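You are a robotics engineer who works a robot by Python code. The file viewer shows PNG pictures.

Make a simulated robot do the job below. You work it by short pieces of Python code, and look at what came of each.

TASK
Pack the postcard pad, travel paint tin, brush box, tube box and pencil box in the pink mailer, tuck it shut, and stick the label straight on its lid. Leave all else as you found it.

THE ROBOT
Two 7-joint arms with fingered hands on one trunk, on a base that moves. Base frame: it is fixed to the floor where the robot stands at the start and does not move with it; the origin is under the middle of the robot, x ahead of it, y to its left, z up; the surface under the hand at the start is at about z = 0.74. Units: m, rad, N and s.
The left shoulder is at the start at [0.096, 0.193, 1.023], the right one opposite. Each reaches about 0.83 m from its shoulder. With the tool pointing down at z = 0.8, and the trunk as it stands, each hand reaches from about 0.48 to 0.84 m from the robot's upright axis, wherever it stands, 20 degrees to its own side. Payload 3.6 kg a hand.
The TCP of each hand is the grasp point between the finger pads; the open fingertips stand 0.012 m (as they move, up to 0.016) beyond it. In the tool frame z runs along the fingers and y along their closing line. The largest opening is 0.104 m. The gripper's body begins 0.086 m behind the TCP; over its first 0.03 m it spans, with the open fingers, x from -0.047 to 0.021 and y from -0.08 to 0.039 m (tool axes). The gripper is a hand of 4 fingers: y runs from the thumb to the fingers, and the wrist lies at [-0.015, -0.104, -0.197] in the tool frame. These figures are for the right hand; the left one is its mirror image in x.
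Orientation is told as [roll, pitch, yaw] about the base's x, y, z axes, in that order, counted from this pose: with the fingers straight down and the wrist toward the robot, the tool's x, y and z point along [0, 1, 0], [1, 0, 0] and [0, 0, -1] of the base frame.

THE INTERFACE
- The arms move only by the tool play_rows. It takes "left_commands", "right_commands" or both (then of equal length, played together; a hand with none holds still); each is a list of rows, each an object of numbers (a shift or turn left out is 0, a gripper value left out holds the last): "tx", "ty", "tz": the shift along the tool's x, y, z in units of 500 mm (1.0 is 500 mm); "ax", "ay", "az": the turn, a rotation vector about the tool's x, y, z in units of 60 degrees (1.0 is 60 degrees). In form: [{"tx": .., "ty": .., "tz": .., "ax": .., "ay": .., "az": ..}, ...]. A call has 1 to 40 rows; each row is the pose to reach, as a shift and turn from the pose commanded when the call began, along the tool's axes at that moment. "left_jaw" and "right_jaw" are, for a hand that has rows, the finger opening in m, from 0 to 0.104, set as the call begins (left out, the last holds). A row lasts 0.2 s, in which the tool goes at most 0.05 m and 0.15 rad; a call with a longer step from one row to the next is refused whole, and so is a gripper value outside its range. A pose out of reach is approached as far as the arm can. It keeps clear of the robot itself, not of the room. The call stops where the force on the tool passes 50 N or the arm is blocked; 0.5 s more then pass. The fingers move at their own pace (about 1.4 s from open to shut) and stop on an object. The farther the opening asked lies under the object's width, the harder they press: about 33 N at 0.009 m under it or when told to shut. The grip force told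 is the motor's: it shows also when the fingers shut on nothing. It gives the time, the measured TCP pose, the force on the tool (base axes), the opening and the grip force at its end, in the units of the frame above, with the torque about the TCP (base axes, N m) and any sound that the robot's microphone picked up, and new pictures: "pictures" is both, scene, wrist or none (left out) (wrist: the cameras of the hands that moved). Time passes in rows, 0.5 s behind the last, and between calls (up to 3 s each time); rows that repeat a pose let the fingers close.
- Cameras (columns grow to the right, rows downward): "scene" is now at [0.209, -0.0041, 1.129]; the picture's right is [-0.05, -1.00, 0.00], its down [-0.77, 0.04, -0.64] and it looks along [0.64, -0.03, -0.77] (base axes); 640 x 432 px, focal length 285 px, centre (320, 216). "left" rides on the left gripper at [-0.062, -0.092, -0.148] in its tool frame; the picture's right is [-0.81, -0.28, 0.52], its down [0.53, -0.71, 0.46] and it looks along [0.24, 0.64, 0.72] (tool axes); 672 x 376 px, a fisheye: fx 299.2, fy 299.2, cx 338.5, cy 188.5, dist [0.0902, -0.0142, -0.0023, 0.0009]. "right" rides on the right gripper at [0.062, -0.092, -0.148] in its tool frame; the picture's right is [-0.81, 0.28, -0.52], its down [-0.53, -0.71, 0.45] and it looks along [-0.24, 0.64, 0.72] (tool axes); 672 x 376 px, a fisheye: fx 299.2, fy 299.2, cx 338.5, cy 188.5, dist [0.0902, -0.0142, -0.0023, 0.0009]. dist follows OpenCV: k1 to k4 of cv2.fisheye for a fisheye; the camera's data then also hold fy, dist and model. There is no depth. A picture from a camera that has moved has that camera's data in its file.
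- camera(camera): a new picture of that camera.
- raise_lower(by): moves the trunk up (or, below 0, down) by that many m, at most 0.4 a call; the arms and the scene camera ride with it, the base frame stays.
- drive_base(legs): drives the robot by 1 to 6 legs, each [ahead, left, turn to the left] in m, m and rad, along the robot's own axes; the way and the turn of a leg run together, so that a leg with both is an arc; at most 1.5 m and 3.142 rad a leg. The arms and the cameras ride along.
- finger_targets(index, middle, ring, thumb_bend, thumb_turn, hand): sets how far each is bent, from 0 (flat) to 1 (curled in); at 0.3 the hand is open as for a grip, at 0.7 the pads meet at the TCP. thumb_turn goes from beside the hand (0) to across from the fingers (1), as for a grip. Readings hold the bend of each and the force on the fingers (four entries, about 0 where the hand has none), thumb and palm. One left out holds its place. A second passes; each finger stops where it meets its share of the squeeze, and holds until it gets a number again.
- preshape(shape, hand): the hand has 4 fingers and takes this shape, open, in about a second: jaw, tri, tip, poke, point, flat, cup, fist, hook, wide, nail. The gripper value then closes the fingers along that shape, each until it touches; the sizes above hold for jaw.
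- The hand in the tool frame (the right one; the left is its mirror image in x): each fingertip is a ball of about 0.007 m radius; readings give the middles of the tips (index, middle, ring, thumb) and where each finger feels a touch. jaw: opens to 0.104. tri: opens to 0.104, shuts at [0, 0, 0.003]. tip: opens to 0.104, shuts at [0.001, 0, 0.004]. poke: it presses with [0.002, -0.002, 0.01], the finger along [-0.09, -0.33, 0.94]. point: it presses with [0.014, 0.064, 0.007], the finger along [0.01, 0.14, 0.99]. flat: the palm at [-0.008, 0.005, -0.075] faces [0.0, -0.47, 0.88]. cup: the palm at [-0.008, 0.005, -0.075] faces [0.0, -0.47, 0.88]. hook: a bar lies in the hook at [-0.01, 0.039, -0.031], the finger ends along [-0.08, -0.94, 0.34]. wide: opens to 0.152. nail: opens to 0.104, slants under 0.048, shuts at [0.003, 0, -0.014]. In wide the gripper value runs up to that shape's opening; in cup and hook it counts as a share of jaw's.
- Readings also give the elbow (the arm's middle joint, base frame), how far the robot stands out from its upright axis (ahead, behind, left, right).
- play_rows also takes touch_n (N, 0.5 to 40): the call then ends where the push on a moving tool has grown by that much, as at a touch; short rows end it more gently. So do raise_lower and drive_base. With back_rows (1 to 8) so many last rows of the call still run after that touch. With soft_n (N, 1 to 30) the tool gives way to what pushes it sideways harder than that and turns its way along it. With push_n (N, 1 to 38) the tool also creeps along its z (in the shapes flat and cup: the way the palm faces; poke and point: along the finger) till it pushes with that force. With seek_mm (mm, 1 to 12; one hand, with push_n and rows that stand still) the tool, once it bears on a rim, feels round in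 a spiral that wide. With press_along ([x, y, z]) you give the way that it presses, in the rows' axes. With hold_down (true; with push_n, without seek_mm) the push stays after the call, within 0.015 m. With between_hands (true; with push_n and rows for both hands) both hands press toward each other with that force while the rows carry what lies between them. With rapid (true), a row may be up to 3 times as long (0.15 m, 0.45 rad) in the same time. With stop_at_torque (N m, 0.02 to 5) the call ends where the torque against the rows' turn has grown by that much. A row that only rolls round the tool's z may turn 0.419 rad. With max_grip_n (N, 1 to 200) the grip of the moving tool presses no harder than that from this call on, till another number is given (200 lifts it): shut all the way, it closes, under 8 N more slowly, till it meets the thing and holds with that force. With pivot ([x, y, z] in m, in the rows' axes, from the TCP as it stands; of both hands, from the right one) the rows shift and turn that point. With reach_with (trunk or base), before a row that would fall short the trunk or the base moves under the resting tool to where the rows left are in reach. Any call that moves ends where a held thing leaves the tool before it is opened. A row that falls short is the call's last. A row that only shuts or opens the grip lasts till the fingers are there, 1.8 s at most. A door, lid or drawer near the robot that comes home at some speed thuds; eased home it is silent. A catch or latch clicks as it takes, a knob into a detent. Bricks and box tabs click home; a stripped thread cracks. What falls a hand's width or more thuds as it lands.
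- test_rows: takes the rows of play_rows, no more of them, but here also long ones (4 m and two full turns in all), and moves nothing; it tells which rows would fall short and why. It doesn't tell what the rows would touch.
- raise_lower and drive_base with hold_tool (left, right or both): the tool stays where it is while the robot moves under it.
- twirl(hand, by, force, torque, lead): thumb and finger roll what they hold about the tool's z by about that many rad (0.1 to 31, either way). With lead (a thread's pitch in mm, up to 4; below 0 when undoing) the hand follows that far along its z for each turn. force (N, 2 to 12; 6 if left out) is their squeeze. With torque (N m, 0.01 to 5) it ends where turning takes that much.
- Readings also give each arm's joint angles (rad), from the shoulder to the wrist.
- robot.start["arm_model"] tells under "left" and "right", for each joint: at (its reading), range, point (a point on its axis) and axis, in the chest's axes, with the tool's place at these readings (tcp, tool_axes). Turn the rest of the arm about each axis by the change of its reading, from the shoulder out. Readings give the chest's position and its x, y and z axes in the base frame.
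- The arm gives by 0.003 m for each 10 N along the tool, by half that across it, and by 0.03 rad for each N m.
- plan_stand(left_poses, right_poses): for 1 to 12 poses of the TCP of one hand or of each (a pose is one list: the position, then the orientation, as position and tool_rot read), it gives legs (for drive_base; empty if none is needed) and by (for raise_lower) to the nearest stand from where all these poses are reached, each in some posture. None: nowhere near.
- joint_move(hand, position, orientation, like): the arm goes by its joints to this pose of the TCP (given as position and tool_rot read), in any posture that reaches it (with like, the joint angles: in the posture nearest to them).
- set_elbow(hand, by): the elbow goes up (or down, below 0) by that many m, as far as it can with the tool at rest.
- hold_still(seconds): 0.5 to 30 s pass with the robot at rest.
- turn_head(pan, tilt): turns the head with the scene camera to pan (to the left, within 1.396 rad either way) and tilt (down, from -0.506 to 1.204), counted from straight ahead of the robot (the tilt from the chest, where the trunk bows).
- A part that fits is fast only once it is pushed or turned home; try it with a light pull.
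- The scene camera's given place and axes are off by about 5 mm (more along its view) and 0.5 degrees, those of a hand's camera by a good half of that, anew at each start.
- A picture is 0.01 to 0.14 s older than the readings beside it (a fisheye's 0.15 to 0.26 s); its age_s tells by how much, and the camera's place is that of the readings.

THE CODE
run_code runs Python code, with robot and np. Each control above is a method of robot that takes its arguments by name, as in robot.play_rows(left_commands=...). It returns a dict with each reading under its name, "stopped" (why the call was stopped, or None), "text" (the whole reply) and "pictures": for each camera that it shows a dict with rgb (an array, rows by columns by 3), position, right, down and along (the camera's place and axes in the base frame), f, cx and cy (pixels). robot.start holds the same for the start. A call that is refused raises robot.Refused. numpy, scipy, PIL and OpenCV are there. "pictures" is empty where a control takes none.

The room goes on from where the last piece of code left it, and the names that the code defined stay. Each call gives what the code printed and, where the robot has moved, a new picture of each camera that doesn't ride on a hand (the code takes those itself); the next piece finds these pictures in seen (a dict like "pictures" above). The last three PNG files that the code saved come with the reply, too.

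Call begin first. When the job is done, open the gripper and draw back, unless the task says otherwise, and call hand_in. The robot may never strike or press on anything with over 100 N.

Request:
begin()

```text
The code runs in /workdir/runs/start0.
clock: 0.0
left_position: [0.4469, 0.1732, 0.9272]
left_tool_rot: [0.001, 0.001, 0.001]
left_force: [0.0, -0.1, 0.4]
left_moment: [-0.02, 0.03, 0.0]
left_opening: 0.1037
left_finger_force: 0.1
left_shape: jaw
left_bend: [0.3, 0.3, 0.3, 0.3, 0.97]
left_finger forces: [0.0, 0.1, 0.0, 0.0, 0.0, 0.0]
left_fingertips: [[-0.0055, 0.0578, 0.0033], [0.011, 0.0589, 0.0046], [0.0287, 0.0601, 0.0002], [0.0, -0.0596, 0.0019]]
left_joint angles: [1.785, 0.866, -0.625, 2.421, 1.138, -2.011, 1.14]
left_elbow: [0.3032, 0.4179, 0.9559]
right_position: [0.516, -0.2319, 0.8664]
right_tool_rot: [0.0, -0.003, -0.002]
right_force: [-1.0, 0.4, 0.8]
right_moment: [-0.01, -0.01, 0.01]
right_opening: 0.1036
right_finger_force: 0.1
right_shape: jaw
right_bend: [0.3, 0.3, 0.3, 0.3, 0.97]
right_finger forces: [0.1, 0.1, 0.0, 0.1, 0.0, 0.1]
right_fingertips: [[0.0059, 0.0576, 0.0034], [-0.0105, 0.0584, 0.0036], [-0.0278, 0.0588, -0.0004], [-0.0002, -0.0594, 0.0029]]
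right_joint angles: [1.382, 0.822, -0.356, 2.21, 0.838, -1.845, 0.71]
right_elbow: [0.2643, -0.4149, 0.8794]
trunk travel left (down, up): [-0.25, 0.286]
robot x, y, heading: [-0.0044, -0.0011, -0.001]
stands out: [0.592, 0.292, 0.494, 0.492]
chest position: [0.0801, 0.0003, 1.0343]
chest axes: [[0.8012, 0.0, -0.5984], [0.0, 1.0, 0.0], [0.5984, 0.0, 0.8012]]
head pan, tilt: [-0.052, 0.876]
at 0 s; pictures: scene
```

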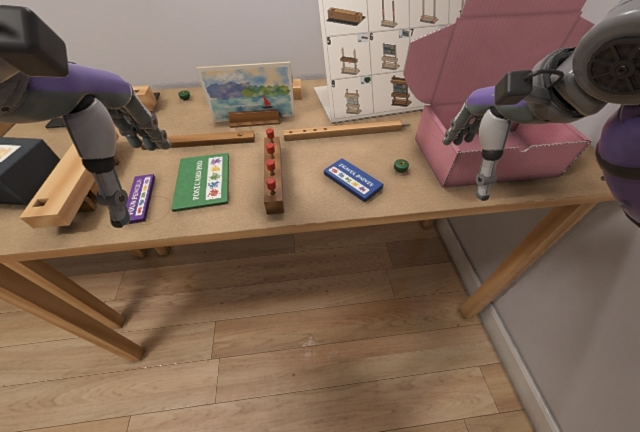

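```python
import numpy as np, json
from PIL import Image
for k,v in robot.start.items():
    if k not in('pictures','text'): print(k, v)
def save(p,name,scale=2):
    im=Image.fromarray(np.asarray(p['rgb']).astype(np.uint8))
    im=im.resize((int(im.width*scale),int(im.height*scale)),Image.LANCZOS); im.save(name)
for c in ['scene','left','right']:
    r=robot.camera(camera=c)
    p=r['pictures'][c]
    print({k:v for k,v in p.items() if k!='rgb'})
    save(p,c+'.png')
```

```text
stopped None
clock 0.0
left_position [0.4469, 0.1732, 0.9272]
left_tool_rot [0.001, 0.001, 0.001]
left_force [0.0, -0.1, 0.4]
left_moment [-0.02, 0.03, 0.0]
left_opening 0.1037
left_finger_force 0.1
left_shape jaw
left_bend [0.3, 0.3, 0.3, 0.3, 0.97]
left_finger forces [0.0, 0.1, 0.0, 0.0, 0.0, 0.0]
left_fingertips [[-0.0055, 0.0578, 0.0033], [0.011, 0.0589, 0.0046], [0.0287, 0.0601, 0.0002], [0.0, -0.0596, 0.0019]]
left_joint angles [1.785, 0.866, -0.625, 2.421, 1.138, -2.011, 1.14]
left_elbow [0.3032, 0.4179, 0.9559]
right_position [0.516, -0.2319, 0.8664]
right_tool_rot [0.0, -0.003, -0.002]
right_force [-1.0, 0.4, 0.8]
right_moment [-0.01, -0.01, 0.01]
right_opening 0.1036
right_finger_force 0.1
right_shape jaw
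right_bend [0.3, 0.3, 0.3, 0.3, 0.97]
right_finger forces [0.1, 0.1, 0.0, 0.1, 0.0, 0.1]
right_fingertips [[0.0059, 0.0576, 0.0034], [-0.0105, 0.0584, 0.0036], [-0.0278, 0.0588, -0.0004], [-0.0002, -0.0594, 0.0029]]
right_joint angles [1.382, 0.822, -0.356, 2.21, 0.838, -1.845, 0.71]
right_elbow [0.2643, -0.4149, 0.8794]
trunk travel left (down, up) [-0.25, 0.286]
robot x, y, heading [-0.0044, -0.0011, -0.001]
stands out [0.592, 0.292, 0.494, 0.492]
chest position [0.0801, 0.0003, 1.0343]
chest axes [[0.8012, 0.0, -0.5984], [0.0, 1.0, 0.0], [0.5984, 0.0, 0.8012]]
head pan, tilt [-0.052, 0.876]
arm_model {'left': {'at': [1.78495, 0.86533, -0.62518, 2.4213, 1.13848, -2.0101, 1.1404], 'range': [[-1.15192, 2.96706], [-0.40143, 2.56563], [-2.56563, 2.56563], [0.03491, 2.51327], [-2.86234, 2.86234], [-2.00713, 2.00713], [-3.00197, 3.00197]], 'point': [[0.02, 0.1246, 0.0], [0.02, 0.1926, 0.0], [0.0793, 0.2639, 0.0129], [0.2253, 0.4191, 0.0689], [0.2154, 0.3496, 0.1353], [0.1561, 0.1885, 0.2296], [0.2089, 0.1885, 0.2142]], 'axis': [[0.0, -1.0, 0.0], [-0.2125, 0.0, 0.9772], [-0.6335, -0.7613, -0.1378], [0.7276, -0.5257, -0.4407], [0.3026, 0.8225, -0.4815], [-0.2542, -0.4173, -0.8725], [-0.9601, 0.0, 0.2797]], 'slides': [False, False, False, False, False, False, False], 'tcp': [0.3578, 0.1735, 0.1341], 'tool_axes': [[-0.0001, 1.0, -0.0001], [0.8012, 0.0001, 0.5984], [0.5984, 0.0, -0.8012]]}, 'right': {'at': [1.3816, 0.82153, -0.35587, 2.21046, 0.83828, -1.84534, 0.70983], 'range': [[-1.15192, 2.96706], [-0.40143, 2.56563], [-2.56563, 2.56563], [0.03491, 2.51327], [-2.86234, 2.86234], [-2.00713, 2.00713], [-3.00197, 3.00197]], 'point': [[0.02, -0.1246, 0.0], [0.02, -0.1926, 0.0], [0.0826, -0.2611, -0.012], [0.2412, -0.4141, -0.0145], [0.259, -0.3693, 0.0692], [0.2479, -0.2464, 0.2213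], [0.3007, -0.2464, 0.206]], 'axis': [[0.0, -1.0, 0.0], [-0.1881, 0.0, -0.9822], [0.669, -0.7322, -0.1281], [-0.6085, -0.6384, 0.4713], [-0.0568, 0.6275, 0.7766], [0.1815, -0.7584, 0.626], [0.9604, -0.0002, -0.2787]], 'slides': [False, False, False, False, False, False, False], 'tcp': [0.4497, -0.2315, 0.126], 'tool_axes': [[0.0001, 1.0, -0.0003], [0.8006, 0.0001, 0.5993], [0.5993, -0.0003, -0.8006]]}}
{'position': array([ 0.209 , -0.0041,  1.129 ]), 'right': array([-0.0515, -0.9987,  0.    ]), 'down': array([-0.7676,  0.0396, -0.6398]), 'along': array([ 0.6389, -0.033 , -0.7686]), 'f': 285.4, 'cx': 320.0, 'cy': 216.0, 'age_s': 0.039}
{'position': array([0.3539, 0.1128, 1.0745]), 'right': array([-0.2755, -0.8099, -0.5178]), 'down': array([-0.7129,  0.5335, -0.4551]), 'along': array([ 0.6449,  0.2439, -0.7244]), 'f': 299.2, 'cx': 338.5, 'cy': 188.5, 'fy': 299.2, 'dist': array([ 0.0902, -0.0142, -0.0023,  0.0009]), 'model': 'fisheye', 'age_s': 0.218}
{'position': array([ 0.4245, -0.1682,  1.0146]), 'right': array([ 0.2746, -0.8096,  0.5188]), 'down': array([-0.7131, -0.5334, -0.4549]), 'along': array([ 0.645 , -0.245 , -0.7239]), 'f': 299.2, 'cx': 338.5, 'cy': 188.5, 'fy': 299.2, 'dist': array([ 0.0902, -0.0142, -0.0023,  0.0009]), 'model': 'fisheye', 'age_s': 0.203}
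at 0 s; pictures: scene.png, left.png, right.png
```

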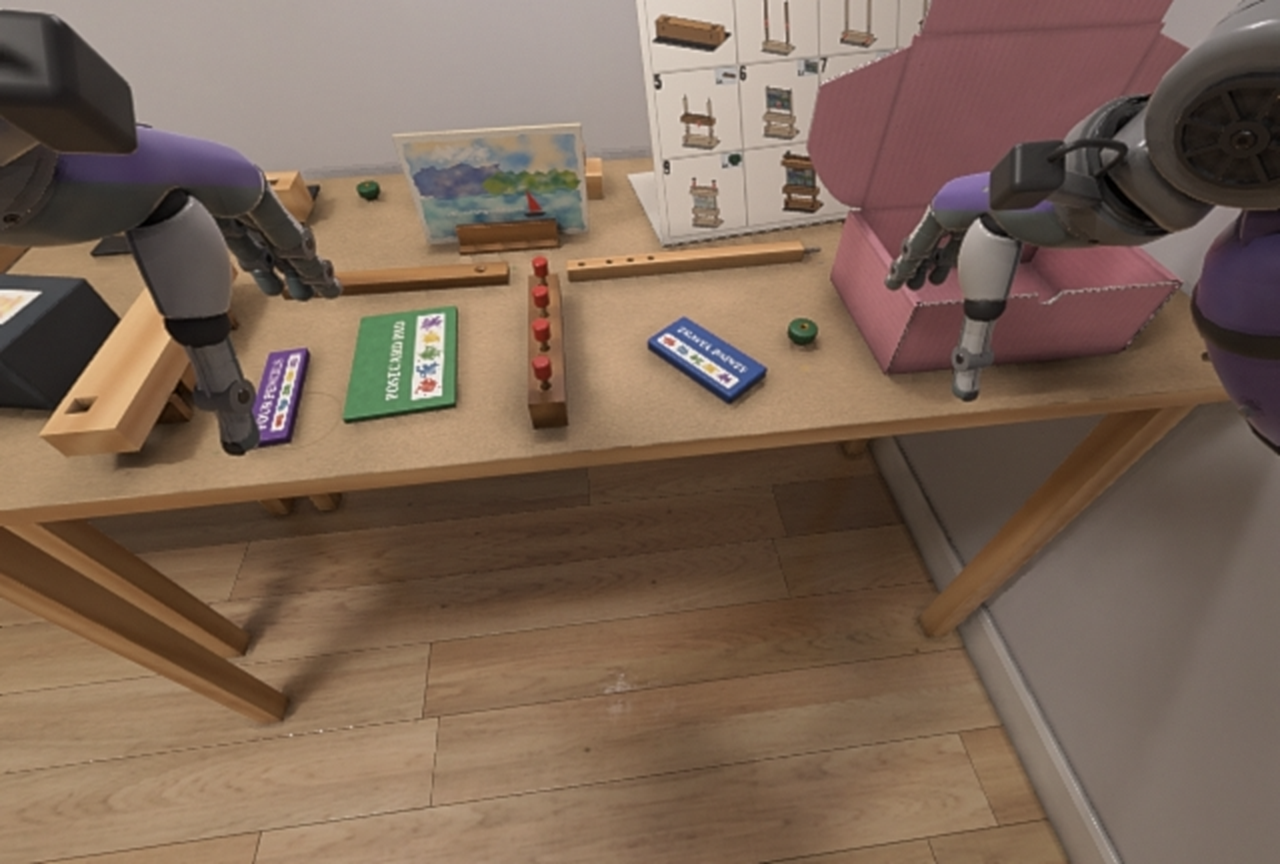

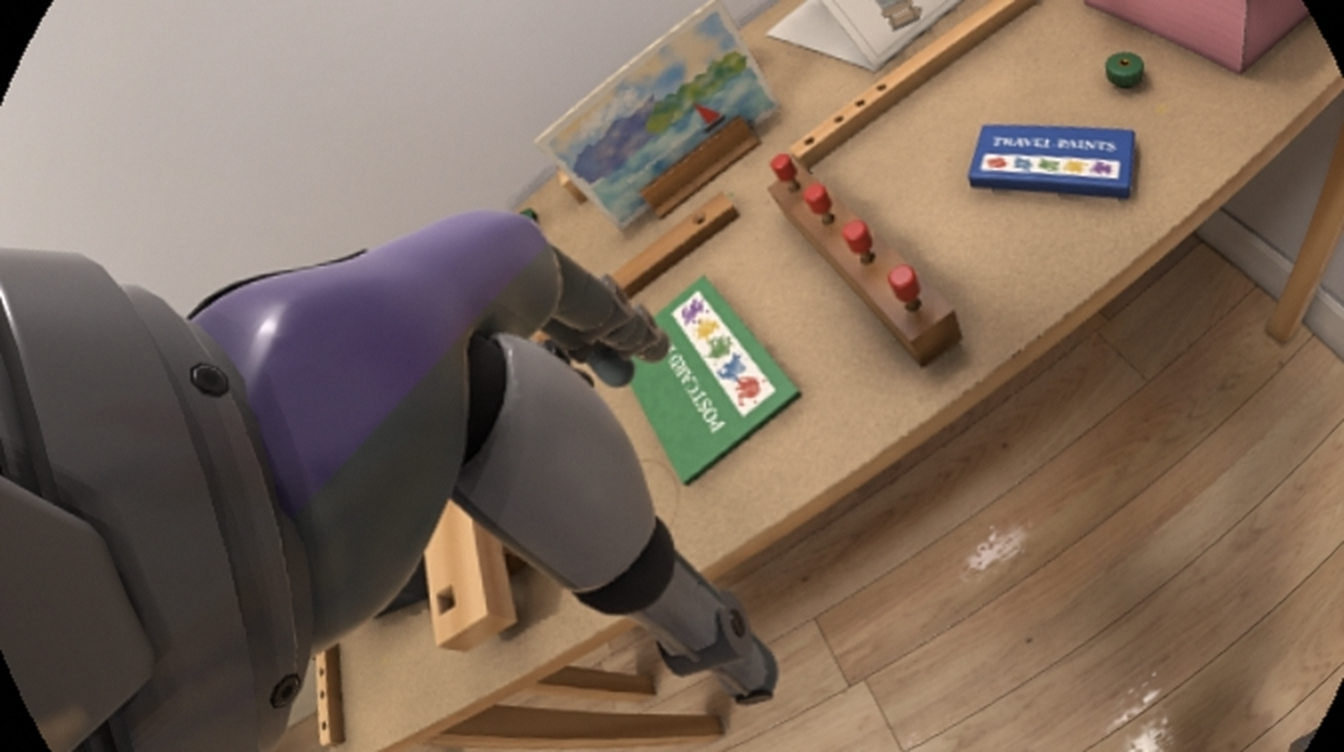

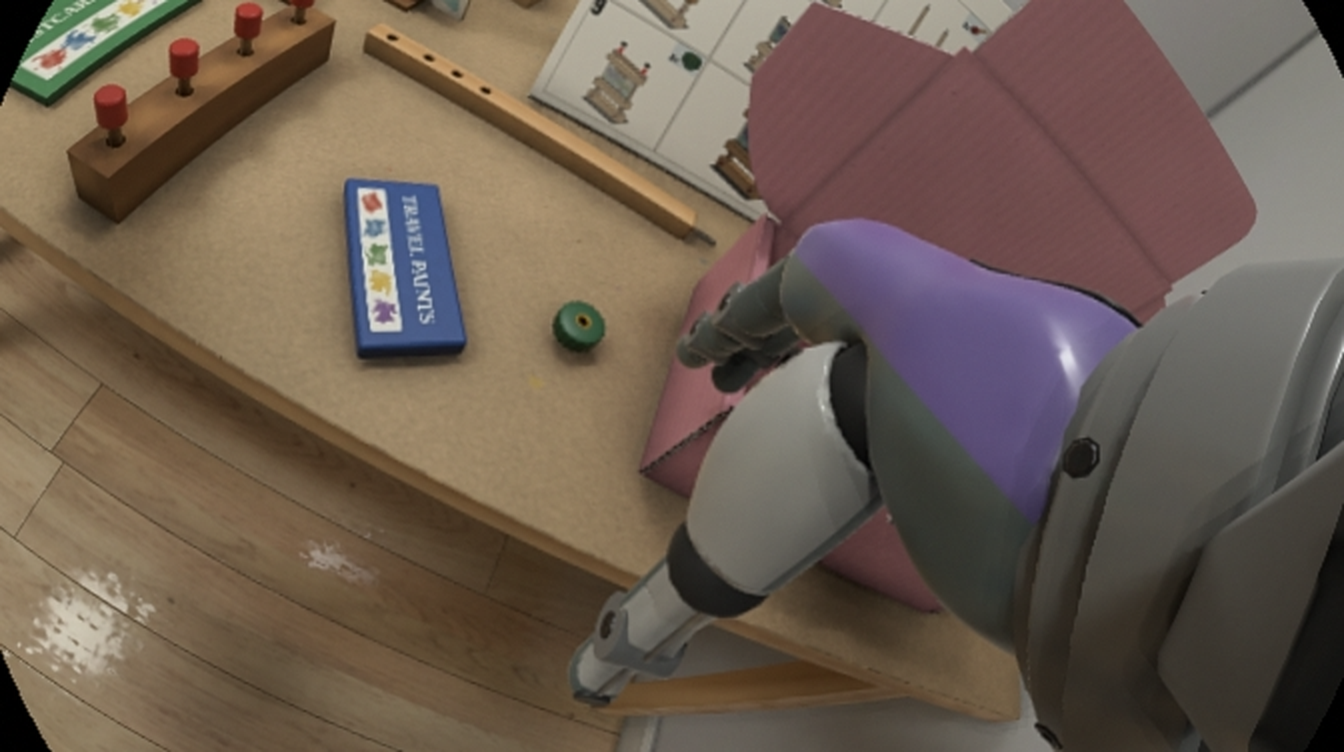

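```python
for n,(pan,tilt) in enumerate([(0.8,0.6),(-0.7,0.55),(0.0,0.4)]):
    r=robot.turn_head(pan=pan,tilt=tilt)
    p=r['pictures']['scene']
    print({k:v for k,v in p.items() if k!='rgb'})
    save(p,f'h{n}.png')
```

```text
{'position': array([0.1938, 0.0655, 1.1528]), 'right': array([ 0.7165, -0.6975,  0.    ]), 'down': array([-0.3936, -0.4043, -0.8256]), 'along': array([ 0.5759,  0.5916, -0.5642]), 'f': 285.4, 'cx': 320.0, 'cy': 216.0, 'age_s': 0.049}
{'position': array([ 0.201 , -0.0599,  1.1575]), 'right': array([-0.645 , -0.7642,  0.    ]), 'down': array([-0.3986,  0.3364, -0.8532]), 'along': array([ 0.652 , -0.5503, -0.5216]), 'f': 285.4, 'cx': 320.0, 'cy': 216.0, 'age_s': 0.024}
{'position': array([ 0.226 , -0.    ,  1.1716]), 'right': array([ 2.e-04, -1.e+00,  0.e+00]), 'down': array([-3.886e-01, -1.000e-04, -9.214e-01]), 'along': array([ 9.214e-01,  2.000e-04, -3.886e-01]), 'f': 285.4, 'cx': 320.0, 'cy': 216.0, 'age_s': 0.034}
at 5 s; pictures: scene, h0.png, h1.png, h2.png
```

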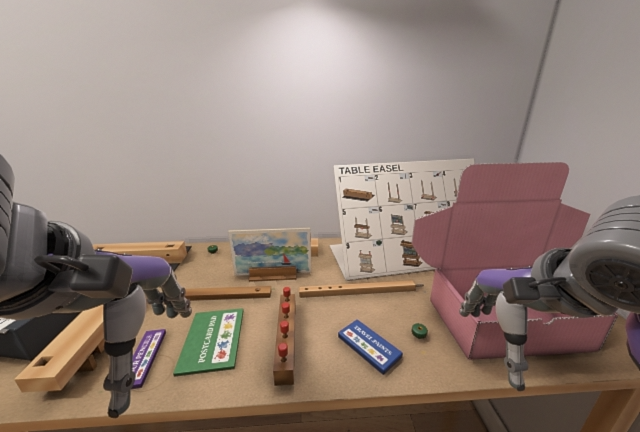

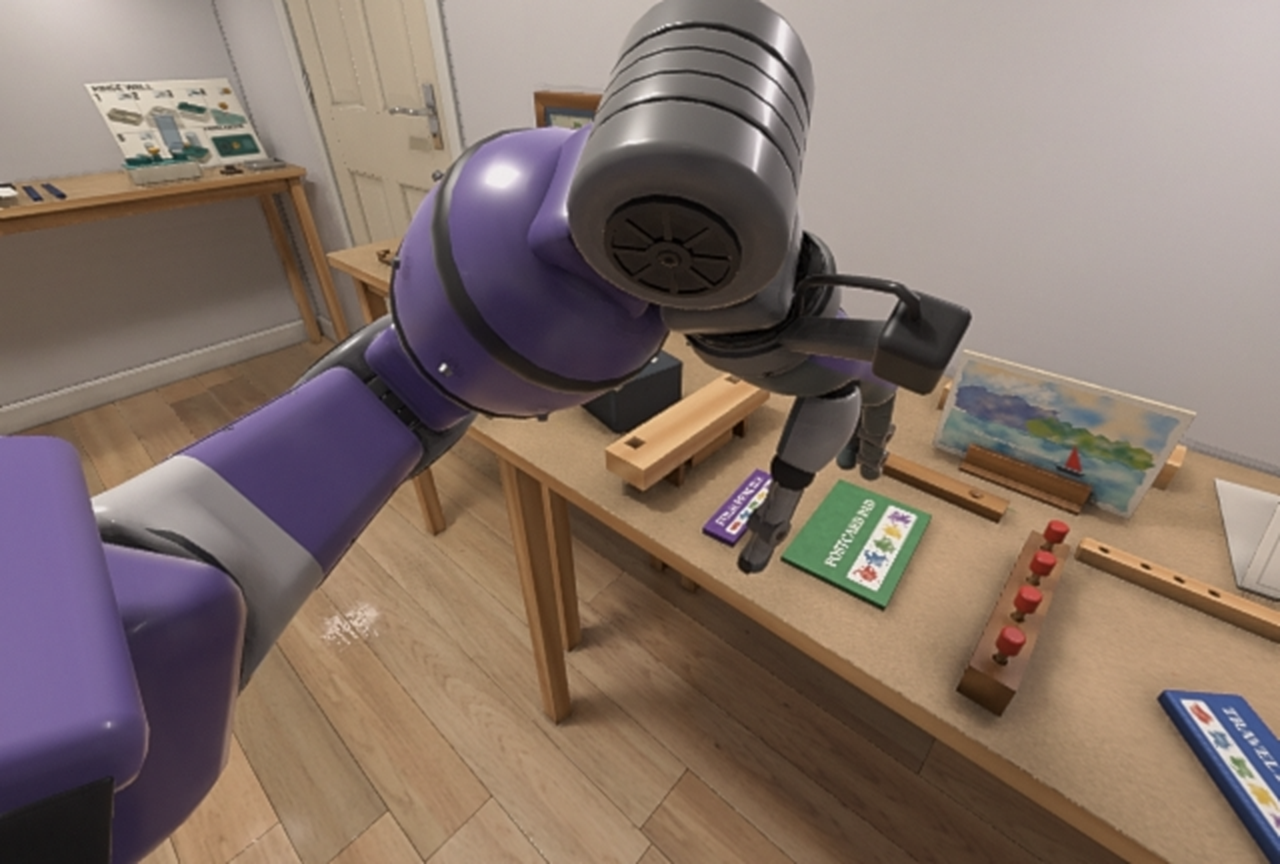

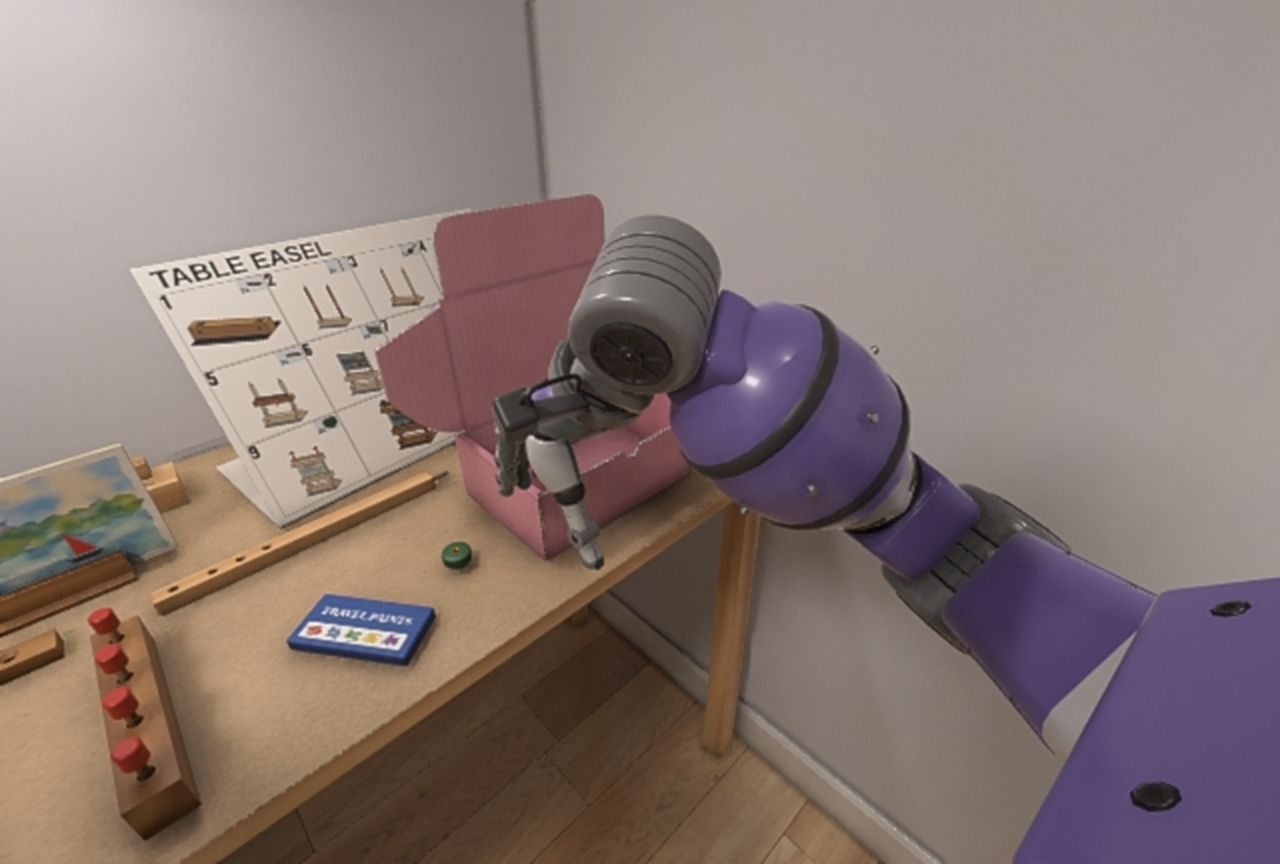

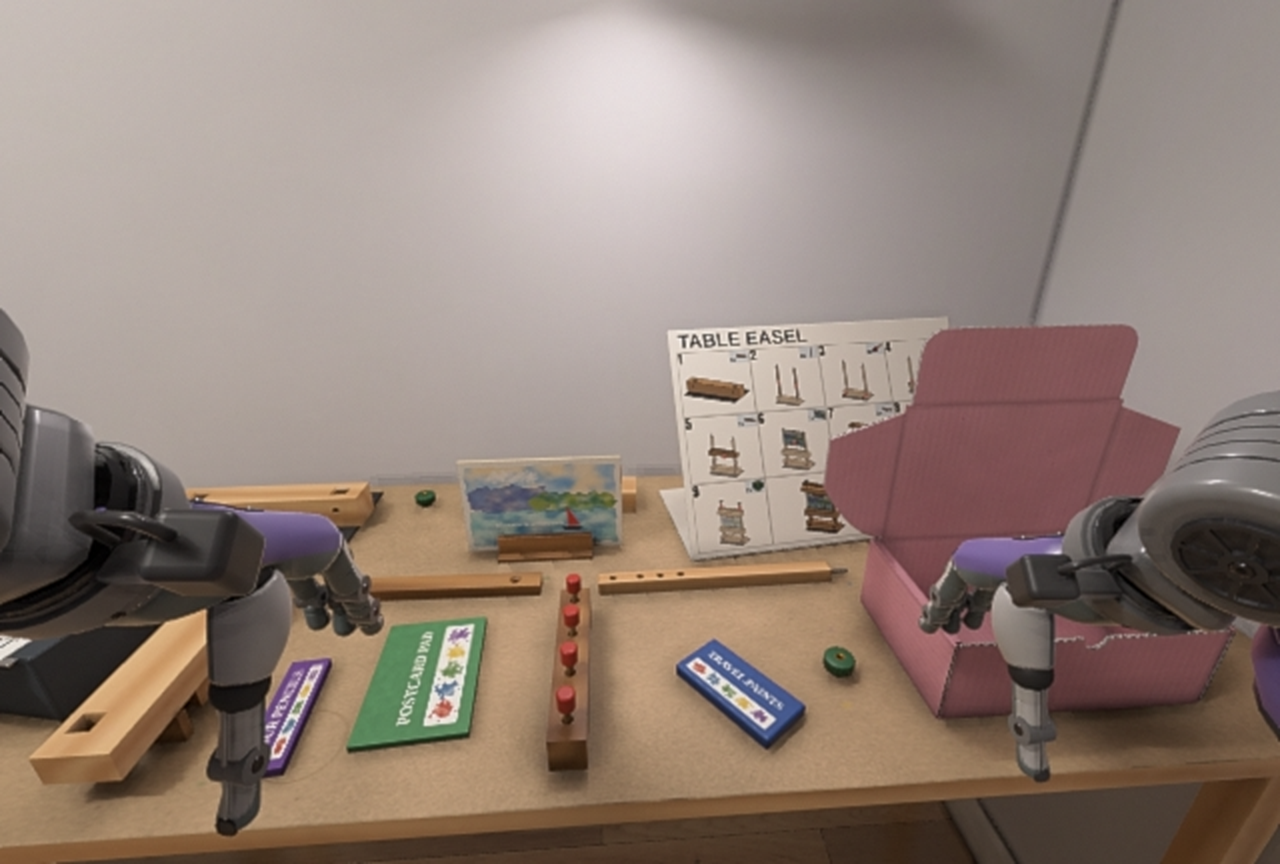

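```python
import cv2
from scipy.spatial.transform import Rotation as Rot, Slerp
np.set_printoptions(precision=4,suppress=True,linewidth=160)
R0=np.array([[0,1,0],[1,0,0],[0,0,-1.]]).T
def rpy2R(rpy): return Rot.from_euler('xyz',rpy).as_matrix()@R0
def R2rpy(R): return Rot.from_matrix(R@R0.T).as_euler('xyz')
def ray(p,u,v):
    if p.get('model')=='fisheye':
        K=np.array([[p['f'],0,p['cx']],[0,p['fy'],p['cy']],[0,0,1.]])
        xd,yd=(u-p['cx'])/p['f'],(v-p['cy'])/p['fy']
        td=np.hypot(xd,yd); k=p['dist']; t=td
        for _ in range(20):
            f=t*(1+k[0]*t**2+k[1]*t**4+k[2]*t**6+k[3]*t**8)-td
            df=1+3*k[0]*t**2+5*k[1]*t**4+7*k[2]*t**6+9*k[3]*t**8
            t-=f/df
        s=np.sin(t)/max(td,1e-9)
        d=xd*s*p['right']+yd*s*p['down']+np.cos(t)*p['along']
    else:
        d=(u-p['cx'])/p['f']*p['right']+(v-p['cy'])/p['f']*p['down']+p['along']
    return d/np.linalg.norm(d)
def hit(p,u,v,z=0.74,s=1):
    d=ray(p,u/s,v/s) if s==1 else ray(p,(u+0.5)/s-0.5,(v+0.5)/s-0.5)
    o=np.array(p['position']); return o+d*(z-o[2])/d[2]
def proj(p,X):
    X=np.asarray(X,float); d=X-np.array(p['position'])
    x,y,z=d@p['right'],d@p['down'],d@p['along']
    if p.get('model')=='fisheye':
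        r=np.hypot(x,y); t=np.arctan2(r,z); k=p['dist']
        td=t*(1+k[0]*t**2+k[1]*t**4+k[2]*t**6+k[3]*t**8)
        return np.stack([p['cx']+p['f']*td*x/np.maximum(r,1e-9),p['cy']+p['fy']*td*y/np.maximum(r,1e-9)],-1)
    return np.stack([p['cx']+p['f']*x/z,p['cy']+p['f']*y/z],-1)
def tri(obs):
    A=np.zeros((3,3));b=np.zeros(3);L=[]
    for p,u,v in obs:
        d=ray(p,u,v);M=np.eye(3)-np.outer(d,d);A+=M;b+=M@np.array(p['position']);L.append((M,np.array(p['position'])))
    X=np.linalg.solve(A,b)
    return X,[round(float(np.linalg.norm(M@(X-o))),4) for M,o in L]
def crop(p,name,box,scale=4,grid=True,pts=None):
    from PIL import ImageDraw
    x0,y0,x1,y1=box
    im=Image.fromarray(np.asarray(p['rgb']).astype(np.uint8)).crop(box)
    im=im.resize((int((x1-x0)*scale),int((y1-y0)*scale)),Image.BICUBIC)
    d=ImageDraw.Draw(im)
    if grid:
        st=10 if scale>=6 else 20
        for x in range((x0//st+1)*st,x1,st):
            X=(x-x0+0.5)*scale; d.line([(X,0),(X,8)],fill=(255,255,0)); d.text((X-8,9),str(x),fill=(255,255,0))
        for y in range((y0//st+1)*st,y1,st):
            Y=(y-y0+0.5)*scale; d.line([(0,Y),(8,Y)],fill=(255,255,0)); d.text((10,Y-5),str(y),fill=(255,255,0))
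    if pts is not None:
        for X in pts:
            u,v=proj(p,X); U,V=(u-x0+0.5)*scale,(v-y0+0.5)*scale
            d.ellipse([U-3,V-3,U+3,V+3],outline=(0,255,255))
    im.save(name)
def ortho(p,name,xr,yr,z=0.74,res=0.0006,pts=None):
    from PIL import ImageDraw
    xs=np.arange(xr[1],xr[0],-res); ys=np.arange(yr[1],yr[0],-res)
    Y,X=np.meshgrid(ys,xs); P=np.stack([X,Y,np.full_like(X,z)],-1)
    uv=proj(p,P).astype(np.float32)
    im=cv2.remap(np.asarray(p['rgb']).astype(np.uint8),uv[...,0],uv[...,1],cv2.INTER_CUBIC)
    im=Image.fromarray(im); d=ImageDraw.Draw(im)
    st=0.05 if res>0.0004 else 0.02
    for x in np.arange(np.ceil(xr[0]/st)*st,xr[1],st):
        V=(xr[1]-x)/res; d.text((2,V-5),'%.2f'%x,fill=(255,255,0))
        for y in np.arange(np.ceil(yr[0]/st)*st,yr[1],st):
            U=(yr[1]-y)/res; d.line([(U-3,V),(U+3,V)],fill=(0,255,255)); d.line([(U,V-3),(U,V+3)],fill=(0,255,255))
    for y in np.arange(np.ceil(yr[0]/st)*st,yr[1],st):
        d.text(((yr[1]-y)/res-12,2),'%.2f'%y,fill=(255,255,0))
    if pts is not None:
        for X in pts:
            U,V=(yr[1]-X[1])/res,(xr[1]-X[0])/res; d.ellipse([U-4,V-4,U+4,V+4],outline=(255,0,0))
    im.save(name)
S={}
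def upd(r):
    for k,v in r.items():
        if k not in('pictures','text'): S[k]=v
    return r
def brief(r,h=None):
    upd(r)
    for hh in ([h] if h else ['left','right']):
        if hh+'_position' in r:
            print(hh,'p',r[hh+'_position'],'rpy',r[hh+'_tool_rot'],'F',r[hh+'_force'],'open',r.get(hh+'_opening'),'grip',r.get(hh+'_finger_force'))
    print('stopped:',r['stopped'],'| t',r.get('clock'), '|', r['text'].split('\n')[-1][:300])
r=robot.raise_lower(by=0.25); print(r['text']); upd(r)
r=robot.turn_head(pan=0,tilt=0.9); P0=r['pictures']['scene']; save(P0,'a.png')
print({k:v for k,v in P0.items() if k!='rgb'})
```

```text
clock: 8.7
left_position: [0.4485, 0.1736, 1.1757]
left_tool_rot: [0.003, 0.003, 0.002]
left_force: [0.1, 0.5, 0.2]
left_moment: [-0.03, 0.0, -0.02]
left_opening: 0.1037
left_finger_force: 0.1
left_shape: jaw
left_bend: [0.3, 0.3, 0.3, 0.3, 0.97]
left_finger forces: [0.0, 0.0, 0.1, 0.0, 0.0, 0.1]
left_fingertips: [[-0.0055, 0.0578, 0.0033], [0.011, 0.0589, 0.0046], [0.0287, 0.0601, 0.0002], [0.0, -0.0596, 0.0019]]
left_joint angles: [1.393, 0.787, -0.668, 2.197, 0.981, -1.929, 0.963]
left_elbow: [0.2533, 0.4005, 1.1979]
right_position: [0.5155, -0.2313, 1.1143]
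right_tool_rot: [0.002, -0.001, 0.0]
right_force: [0.6, -0.5, 0.2]
right_moment: [-0.05, 0.02, -0.01]
right_opening: 0.1037
right_finger_force: 0.0
right_shape: jaw
right_bend: [0.3, 0.3, 0.3, 0.3, 0.97]
right_finger forces: [0.1, 0.0, 0.0, 0.0, 0.0, 0.0]
right_fingertips: [[0.0059, 0.0576, 0.0034], [-0.0105, 0.0584, 0.0036], [-0.0278, 0.0588, -0.0004], [-0.0002, -0.0594, 0.0029]]
right_joint angles: [1.107, 0.719, -0.438, 1.953, 0.747, -1.754, 0.585]
right_elbow: [0.2306, -0.3888, 1.1339]
trunk travel left (down, up): [-0.5, 0.036]
robot x, y, heading: [-0.0044, -0.0011, -0.001]
stands out: [0.592, 0.26, 0.476, 0.467]
chest position: [0.0137, 0.0013, 1.2823]
chest axes: [[0.9649, 0.0, -0.2626], [0.0, 1.0, 0.0], [0.2626, 0.0, 0.9649]]
head pan, tilt: [0.0, 0.4]
{'position': array([ 0.1189, -0.    ,  1.3903]), 'right': array([ 0.0003, -1.    ,  0.    ]), 'down': array([-0.7841, -0.0003, -0.6206]), 'along': array([ 0.6206,  0.0002, -0.7841]), 'f': 285.4, 'cx': 320.0, 'cy': 216.0, 'age_s': 0.026}
at 10 s; pictures: scene, a.png
```

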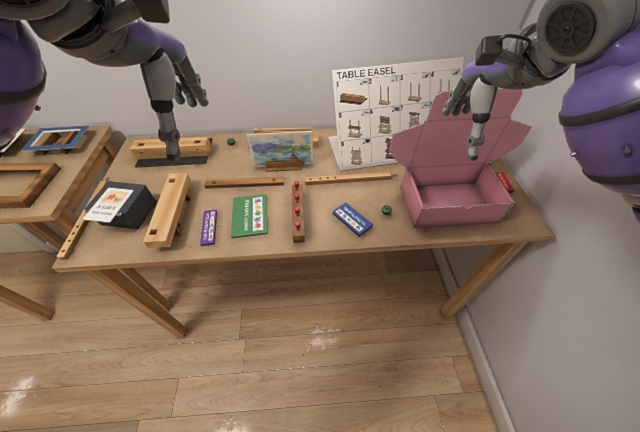

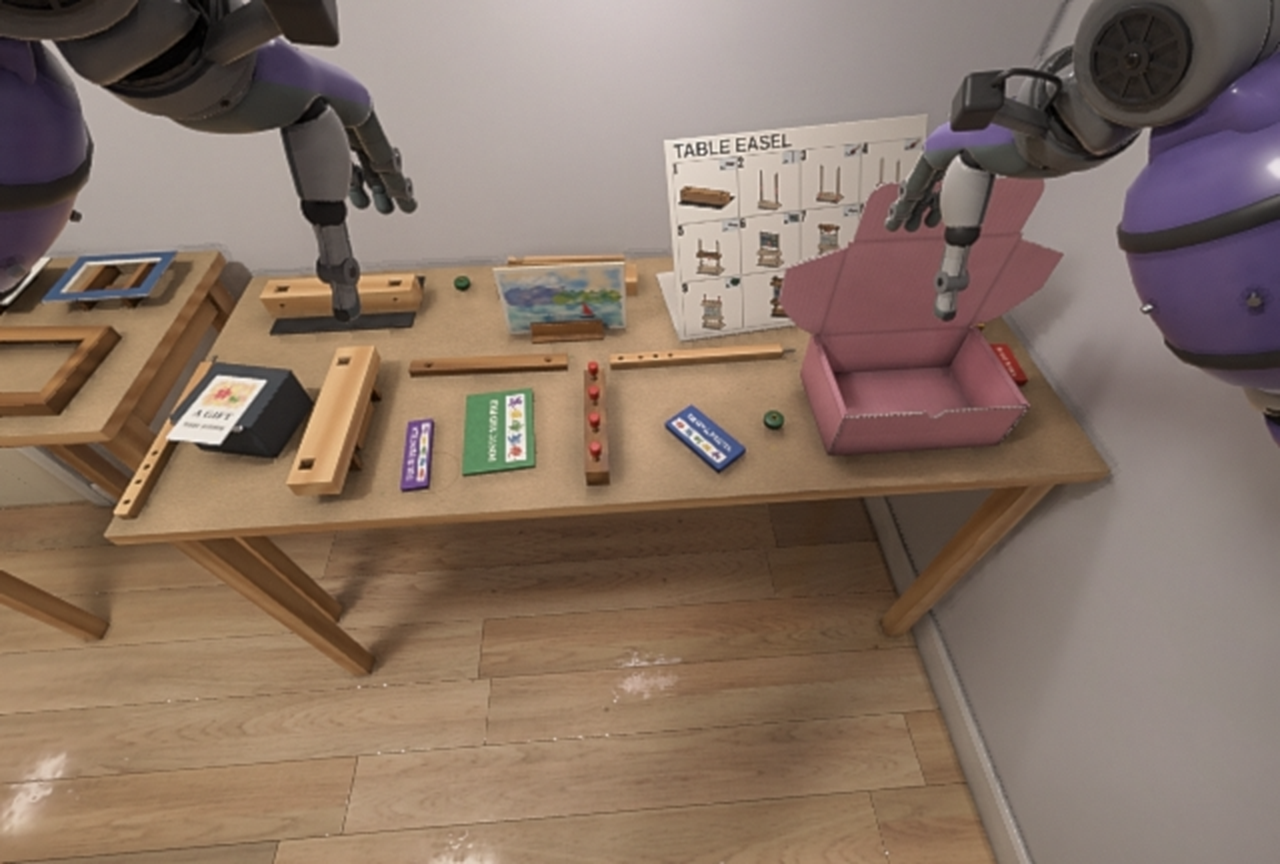

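```python
crop(P0,'a.png',(380,80,560,250),scale=6)
crop(P0,'b.png',(50,120,230,280),scale=6)
ortho(P0,'c.png',(0.35,1.15),(-0.75,0.8),res=0.0012)
r=robot.camera(camera='right'); PR=r['pictures']['right']
```

```text
at 10 s; pictures: a.png, b.png, c.png
```

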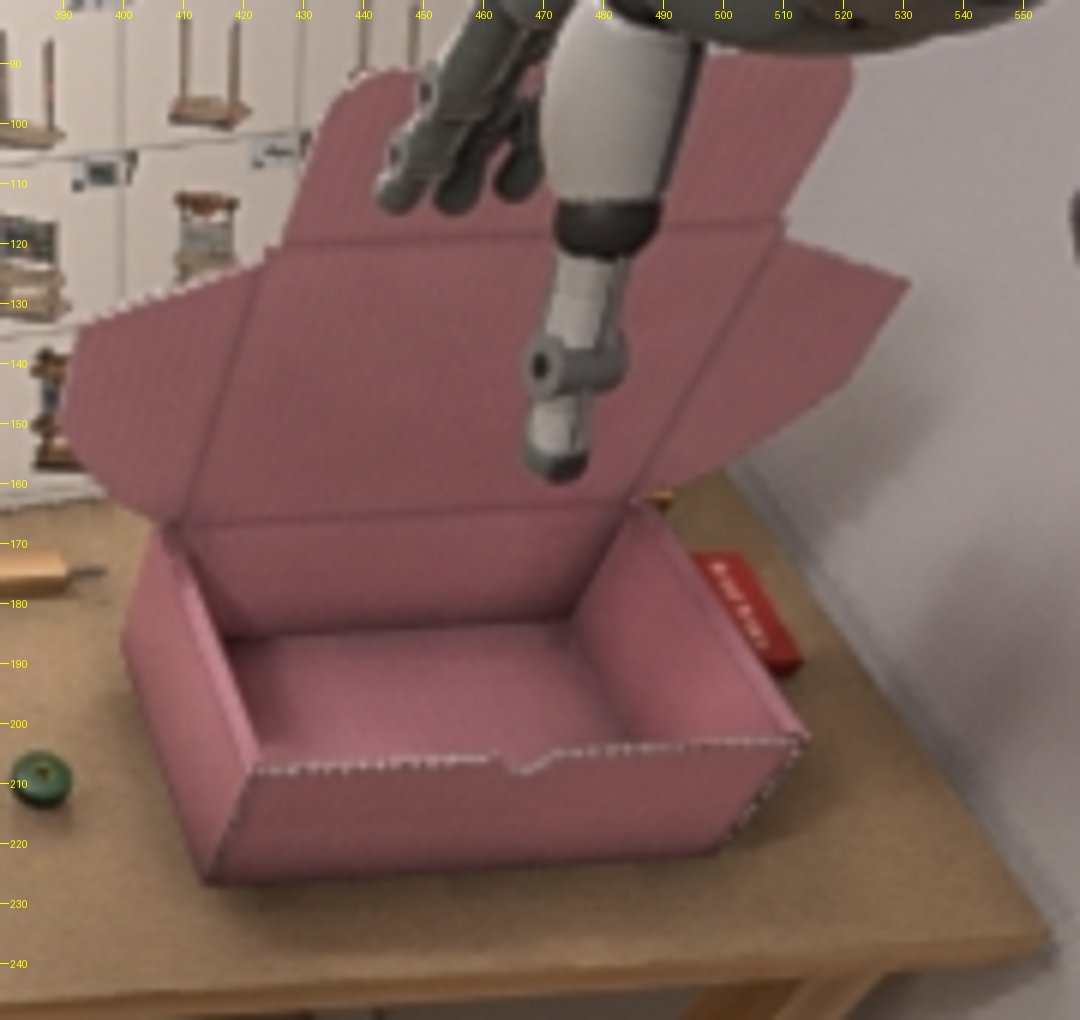

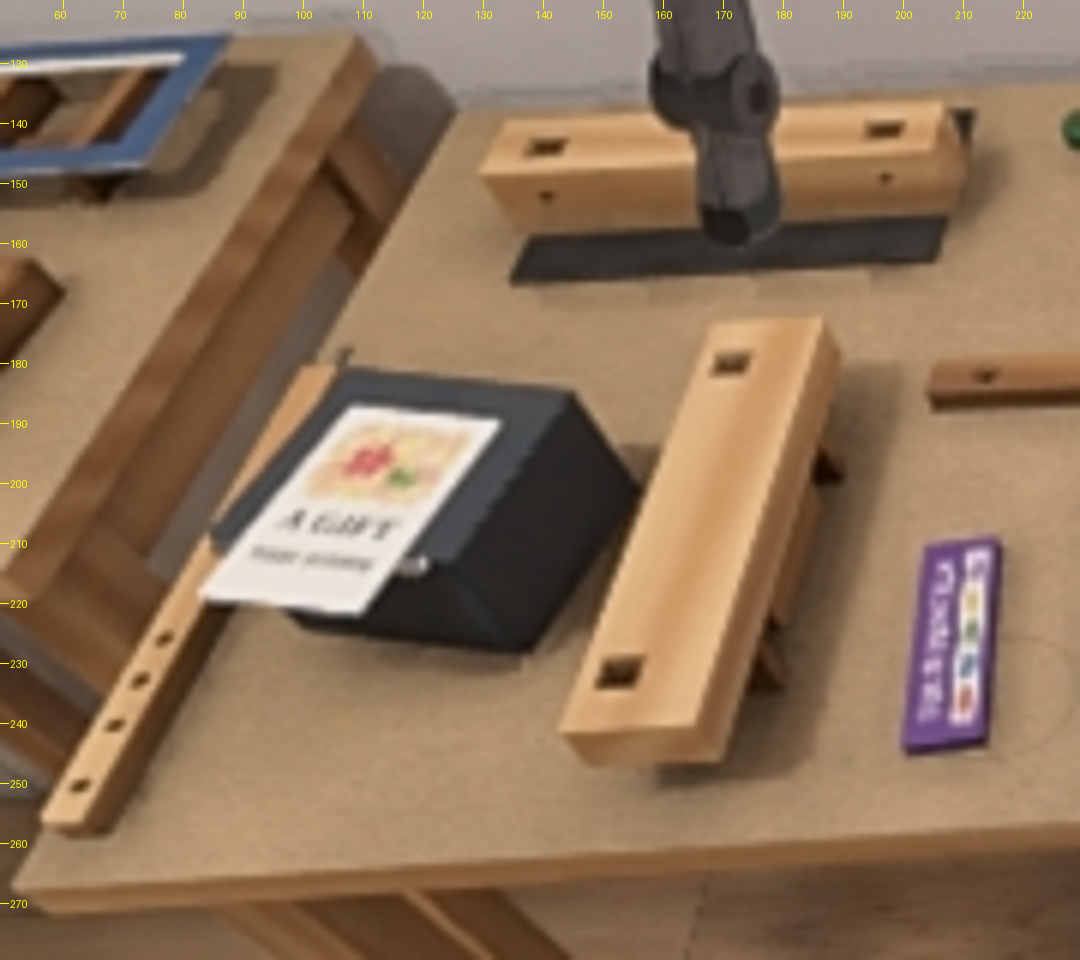

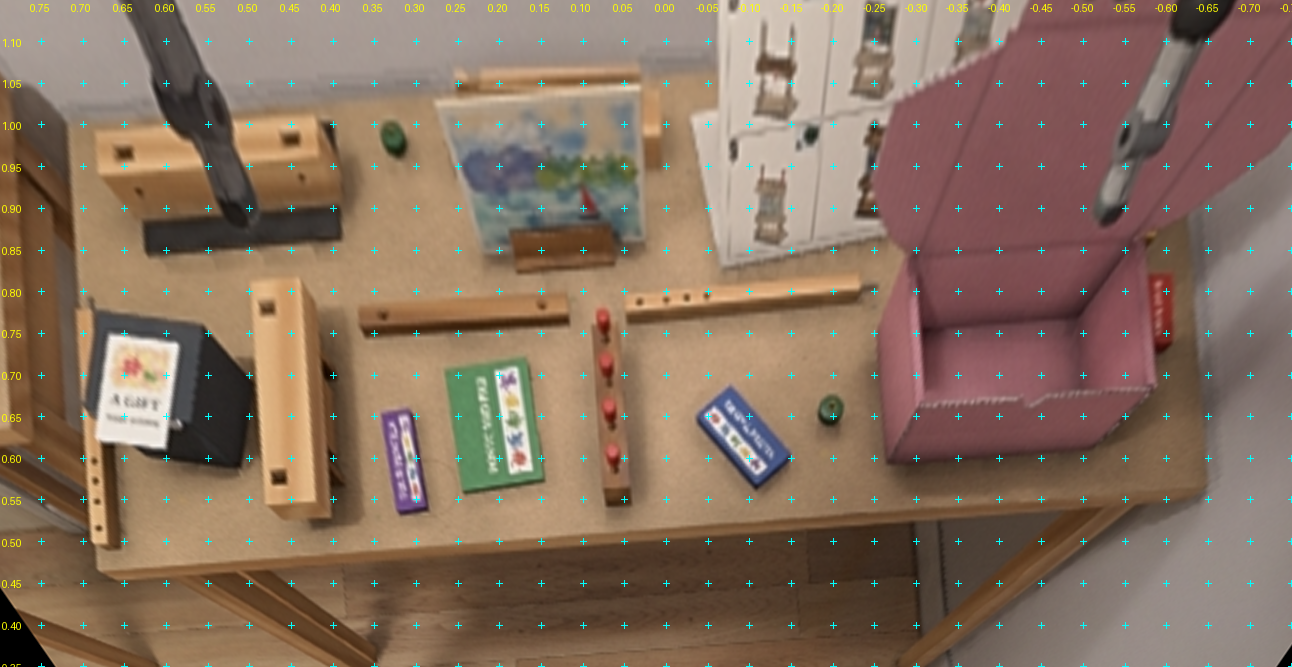

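```python
save(PR,'a.png')
r=robot.camera(camera='left'); PL=r['pictures']['left']; save(PL,'b.png')
```

```text
at 10 s; pictures: a.png, b.png
```

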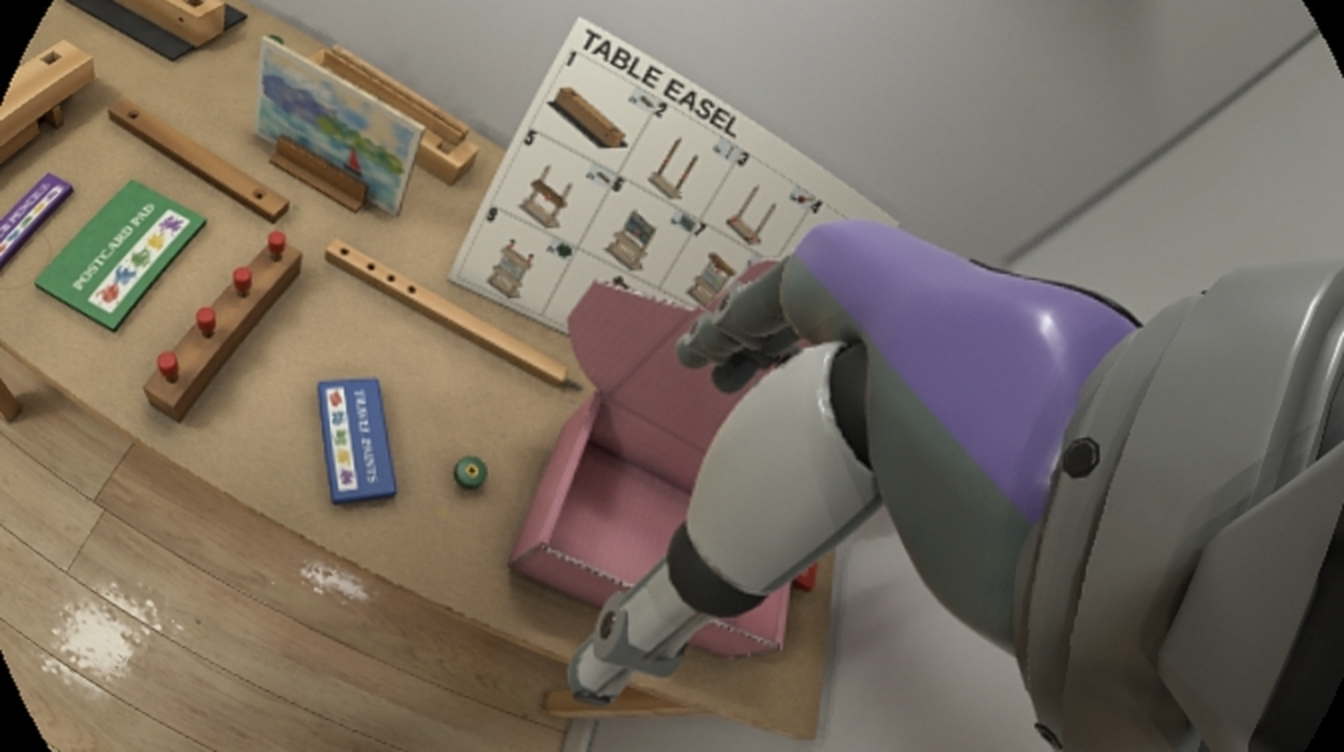

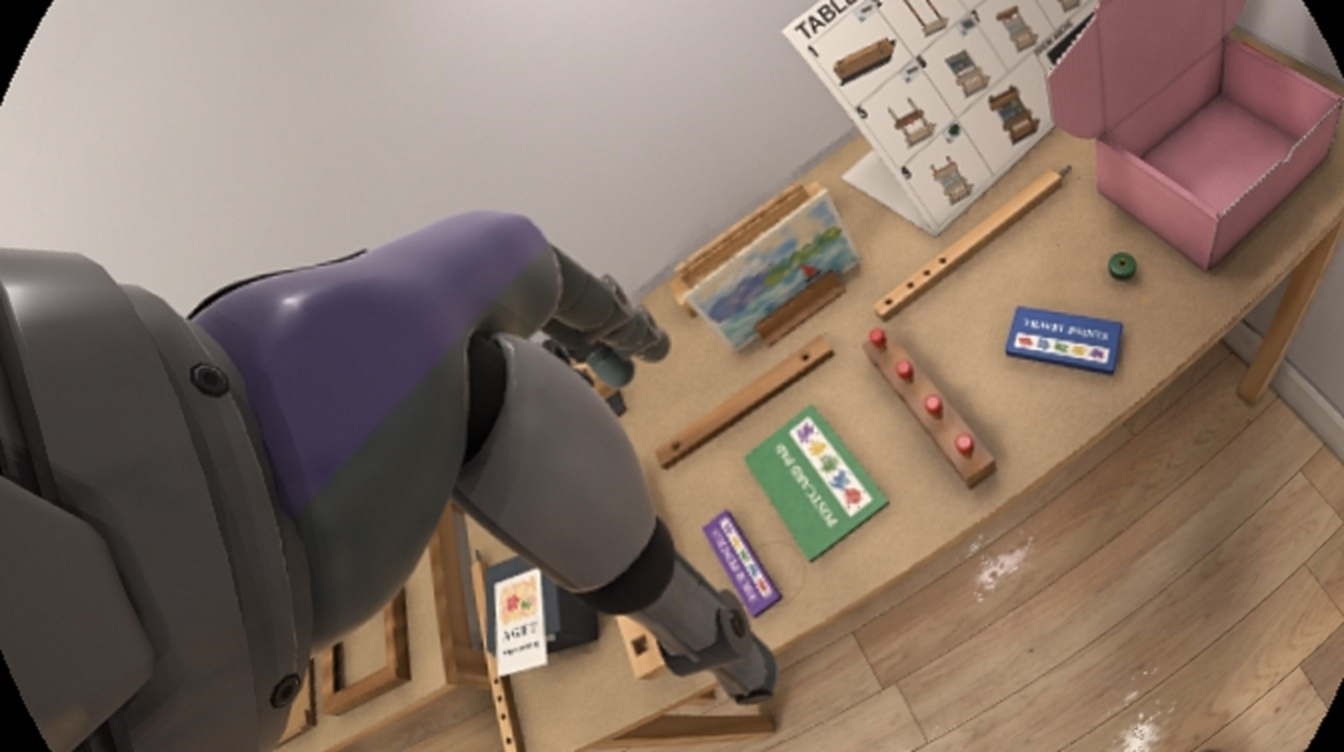

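```python
def pose(h): return np.array(S[h+'_position'],float), rpy2R(S[h+'_tool_rot'])
def rows_to(p0,Ra,way,step=0.03,astep=0.12):
    rows=[];pc,Rc=p0,Ra
    for (p,R) in way:
        p=np.array(p,float)
        R=Rc if R is None else (rpy2R(R) if np.ndim(R)==1 else R)
        rv=Rot.from_matrix(Rc.T@R).as_rotvec()
        n=max(1,int(np.ceil(max(np.linalg.norm(p-pc)/step,np.linalg.norm(rv)/astep))))
        for i in range(1,n+1):
            pi=pc+(p-pc)*i/n; Ri=Rc@Rot.from_rotvec(rv*i/n).as_matrix()
            t=Ra.T@(pi-p0)/0.5; a=Rot.from_matrix(Ra.T@Ri).as_rotvec()/(np.pi/3)
            rows.append(dict(tx=float(t[0]),ty=float(t[1]),tz=float(t[2]),ax=float(a[0]),ay=float(a[1]),az=float(a[2])))
        pc,Rc=p,R
    return rows
def path(h,way,step=0.03,astep=0.12,jaw=None,hold=0,quiet=False,**kw):
    p0,Ra=pose(h); rows=rows_to(p0,Ra,way,step,astep); rows+= [rows[-1]]*hold
    assert len(rows)<=40,len(rows)
    a={h+'_commands':rows}
    if jaw is not None: a[h+'_jaw']=jaw
    r=robot.play_rows(**a,**kw); upd(r)
    if not quiet: brief(r,h)
    return r
def go(h,p,R=None,**kw): return path(h,[(p,R)],**kw)
def test(h,way):
    p0,Ra=pose(h); rows=rows_to(p0,Ra,way,0.05,0.15)
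    if len(rows)>40: rows=rows_to(p0,Ra,way,0.15,0.45)
    r=robot.test_rows(**{h+'_commands':rows}); print(len(rows),'rows:',r['text'][-600:]); return r
def cam(c):
    r=robot.camera(camera=c); return r['pictures'][c]
PS=robot.start['pictures']['scene']
crop(PS,'a.png',(390,0,620,200),scale=5)
crop(PL,'b.png',(510,0,672,150),scale=7)
crop(PR,'c.png',(240,120,430,350),scale=5)
```

```text
at 10 s; pictures: a.png, b.png, c.png
```

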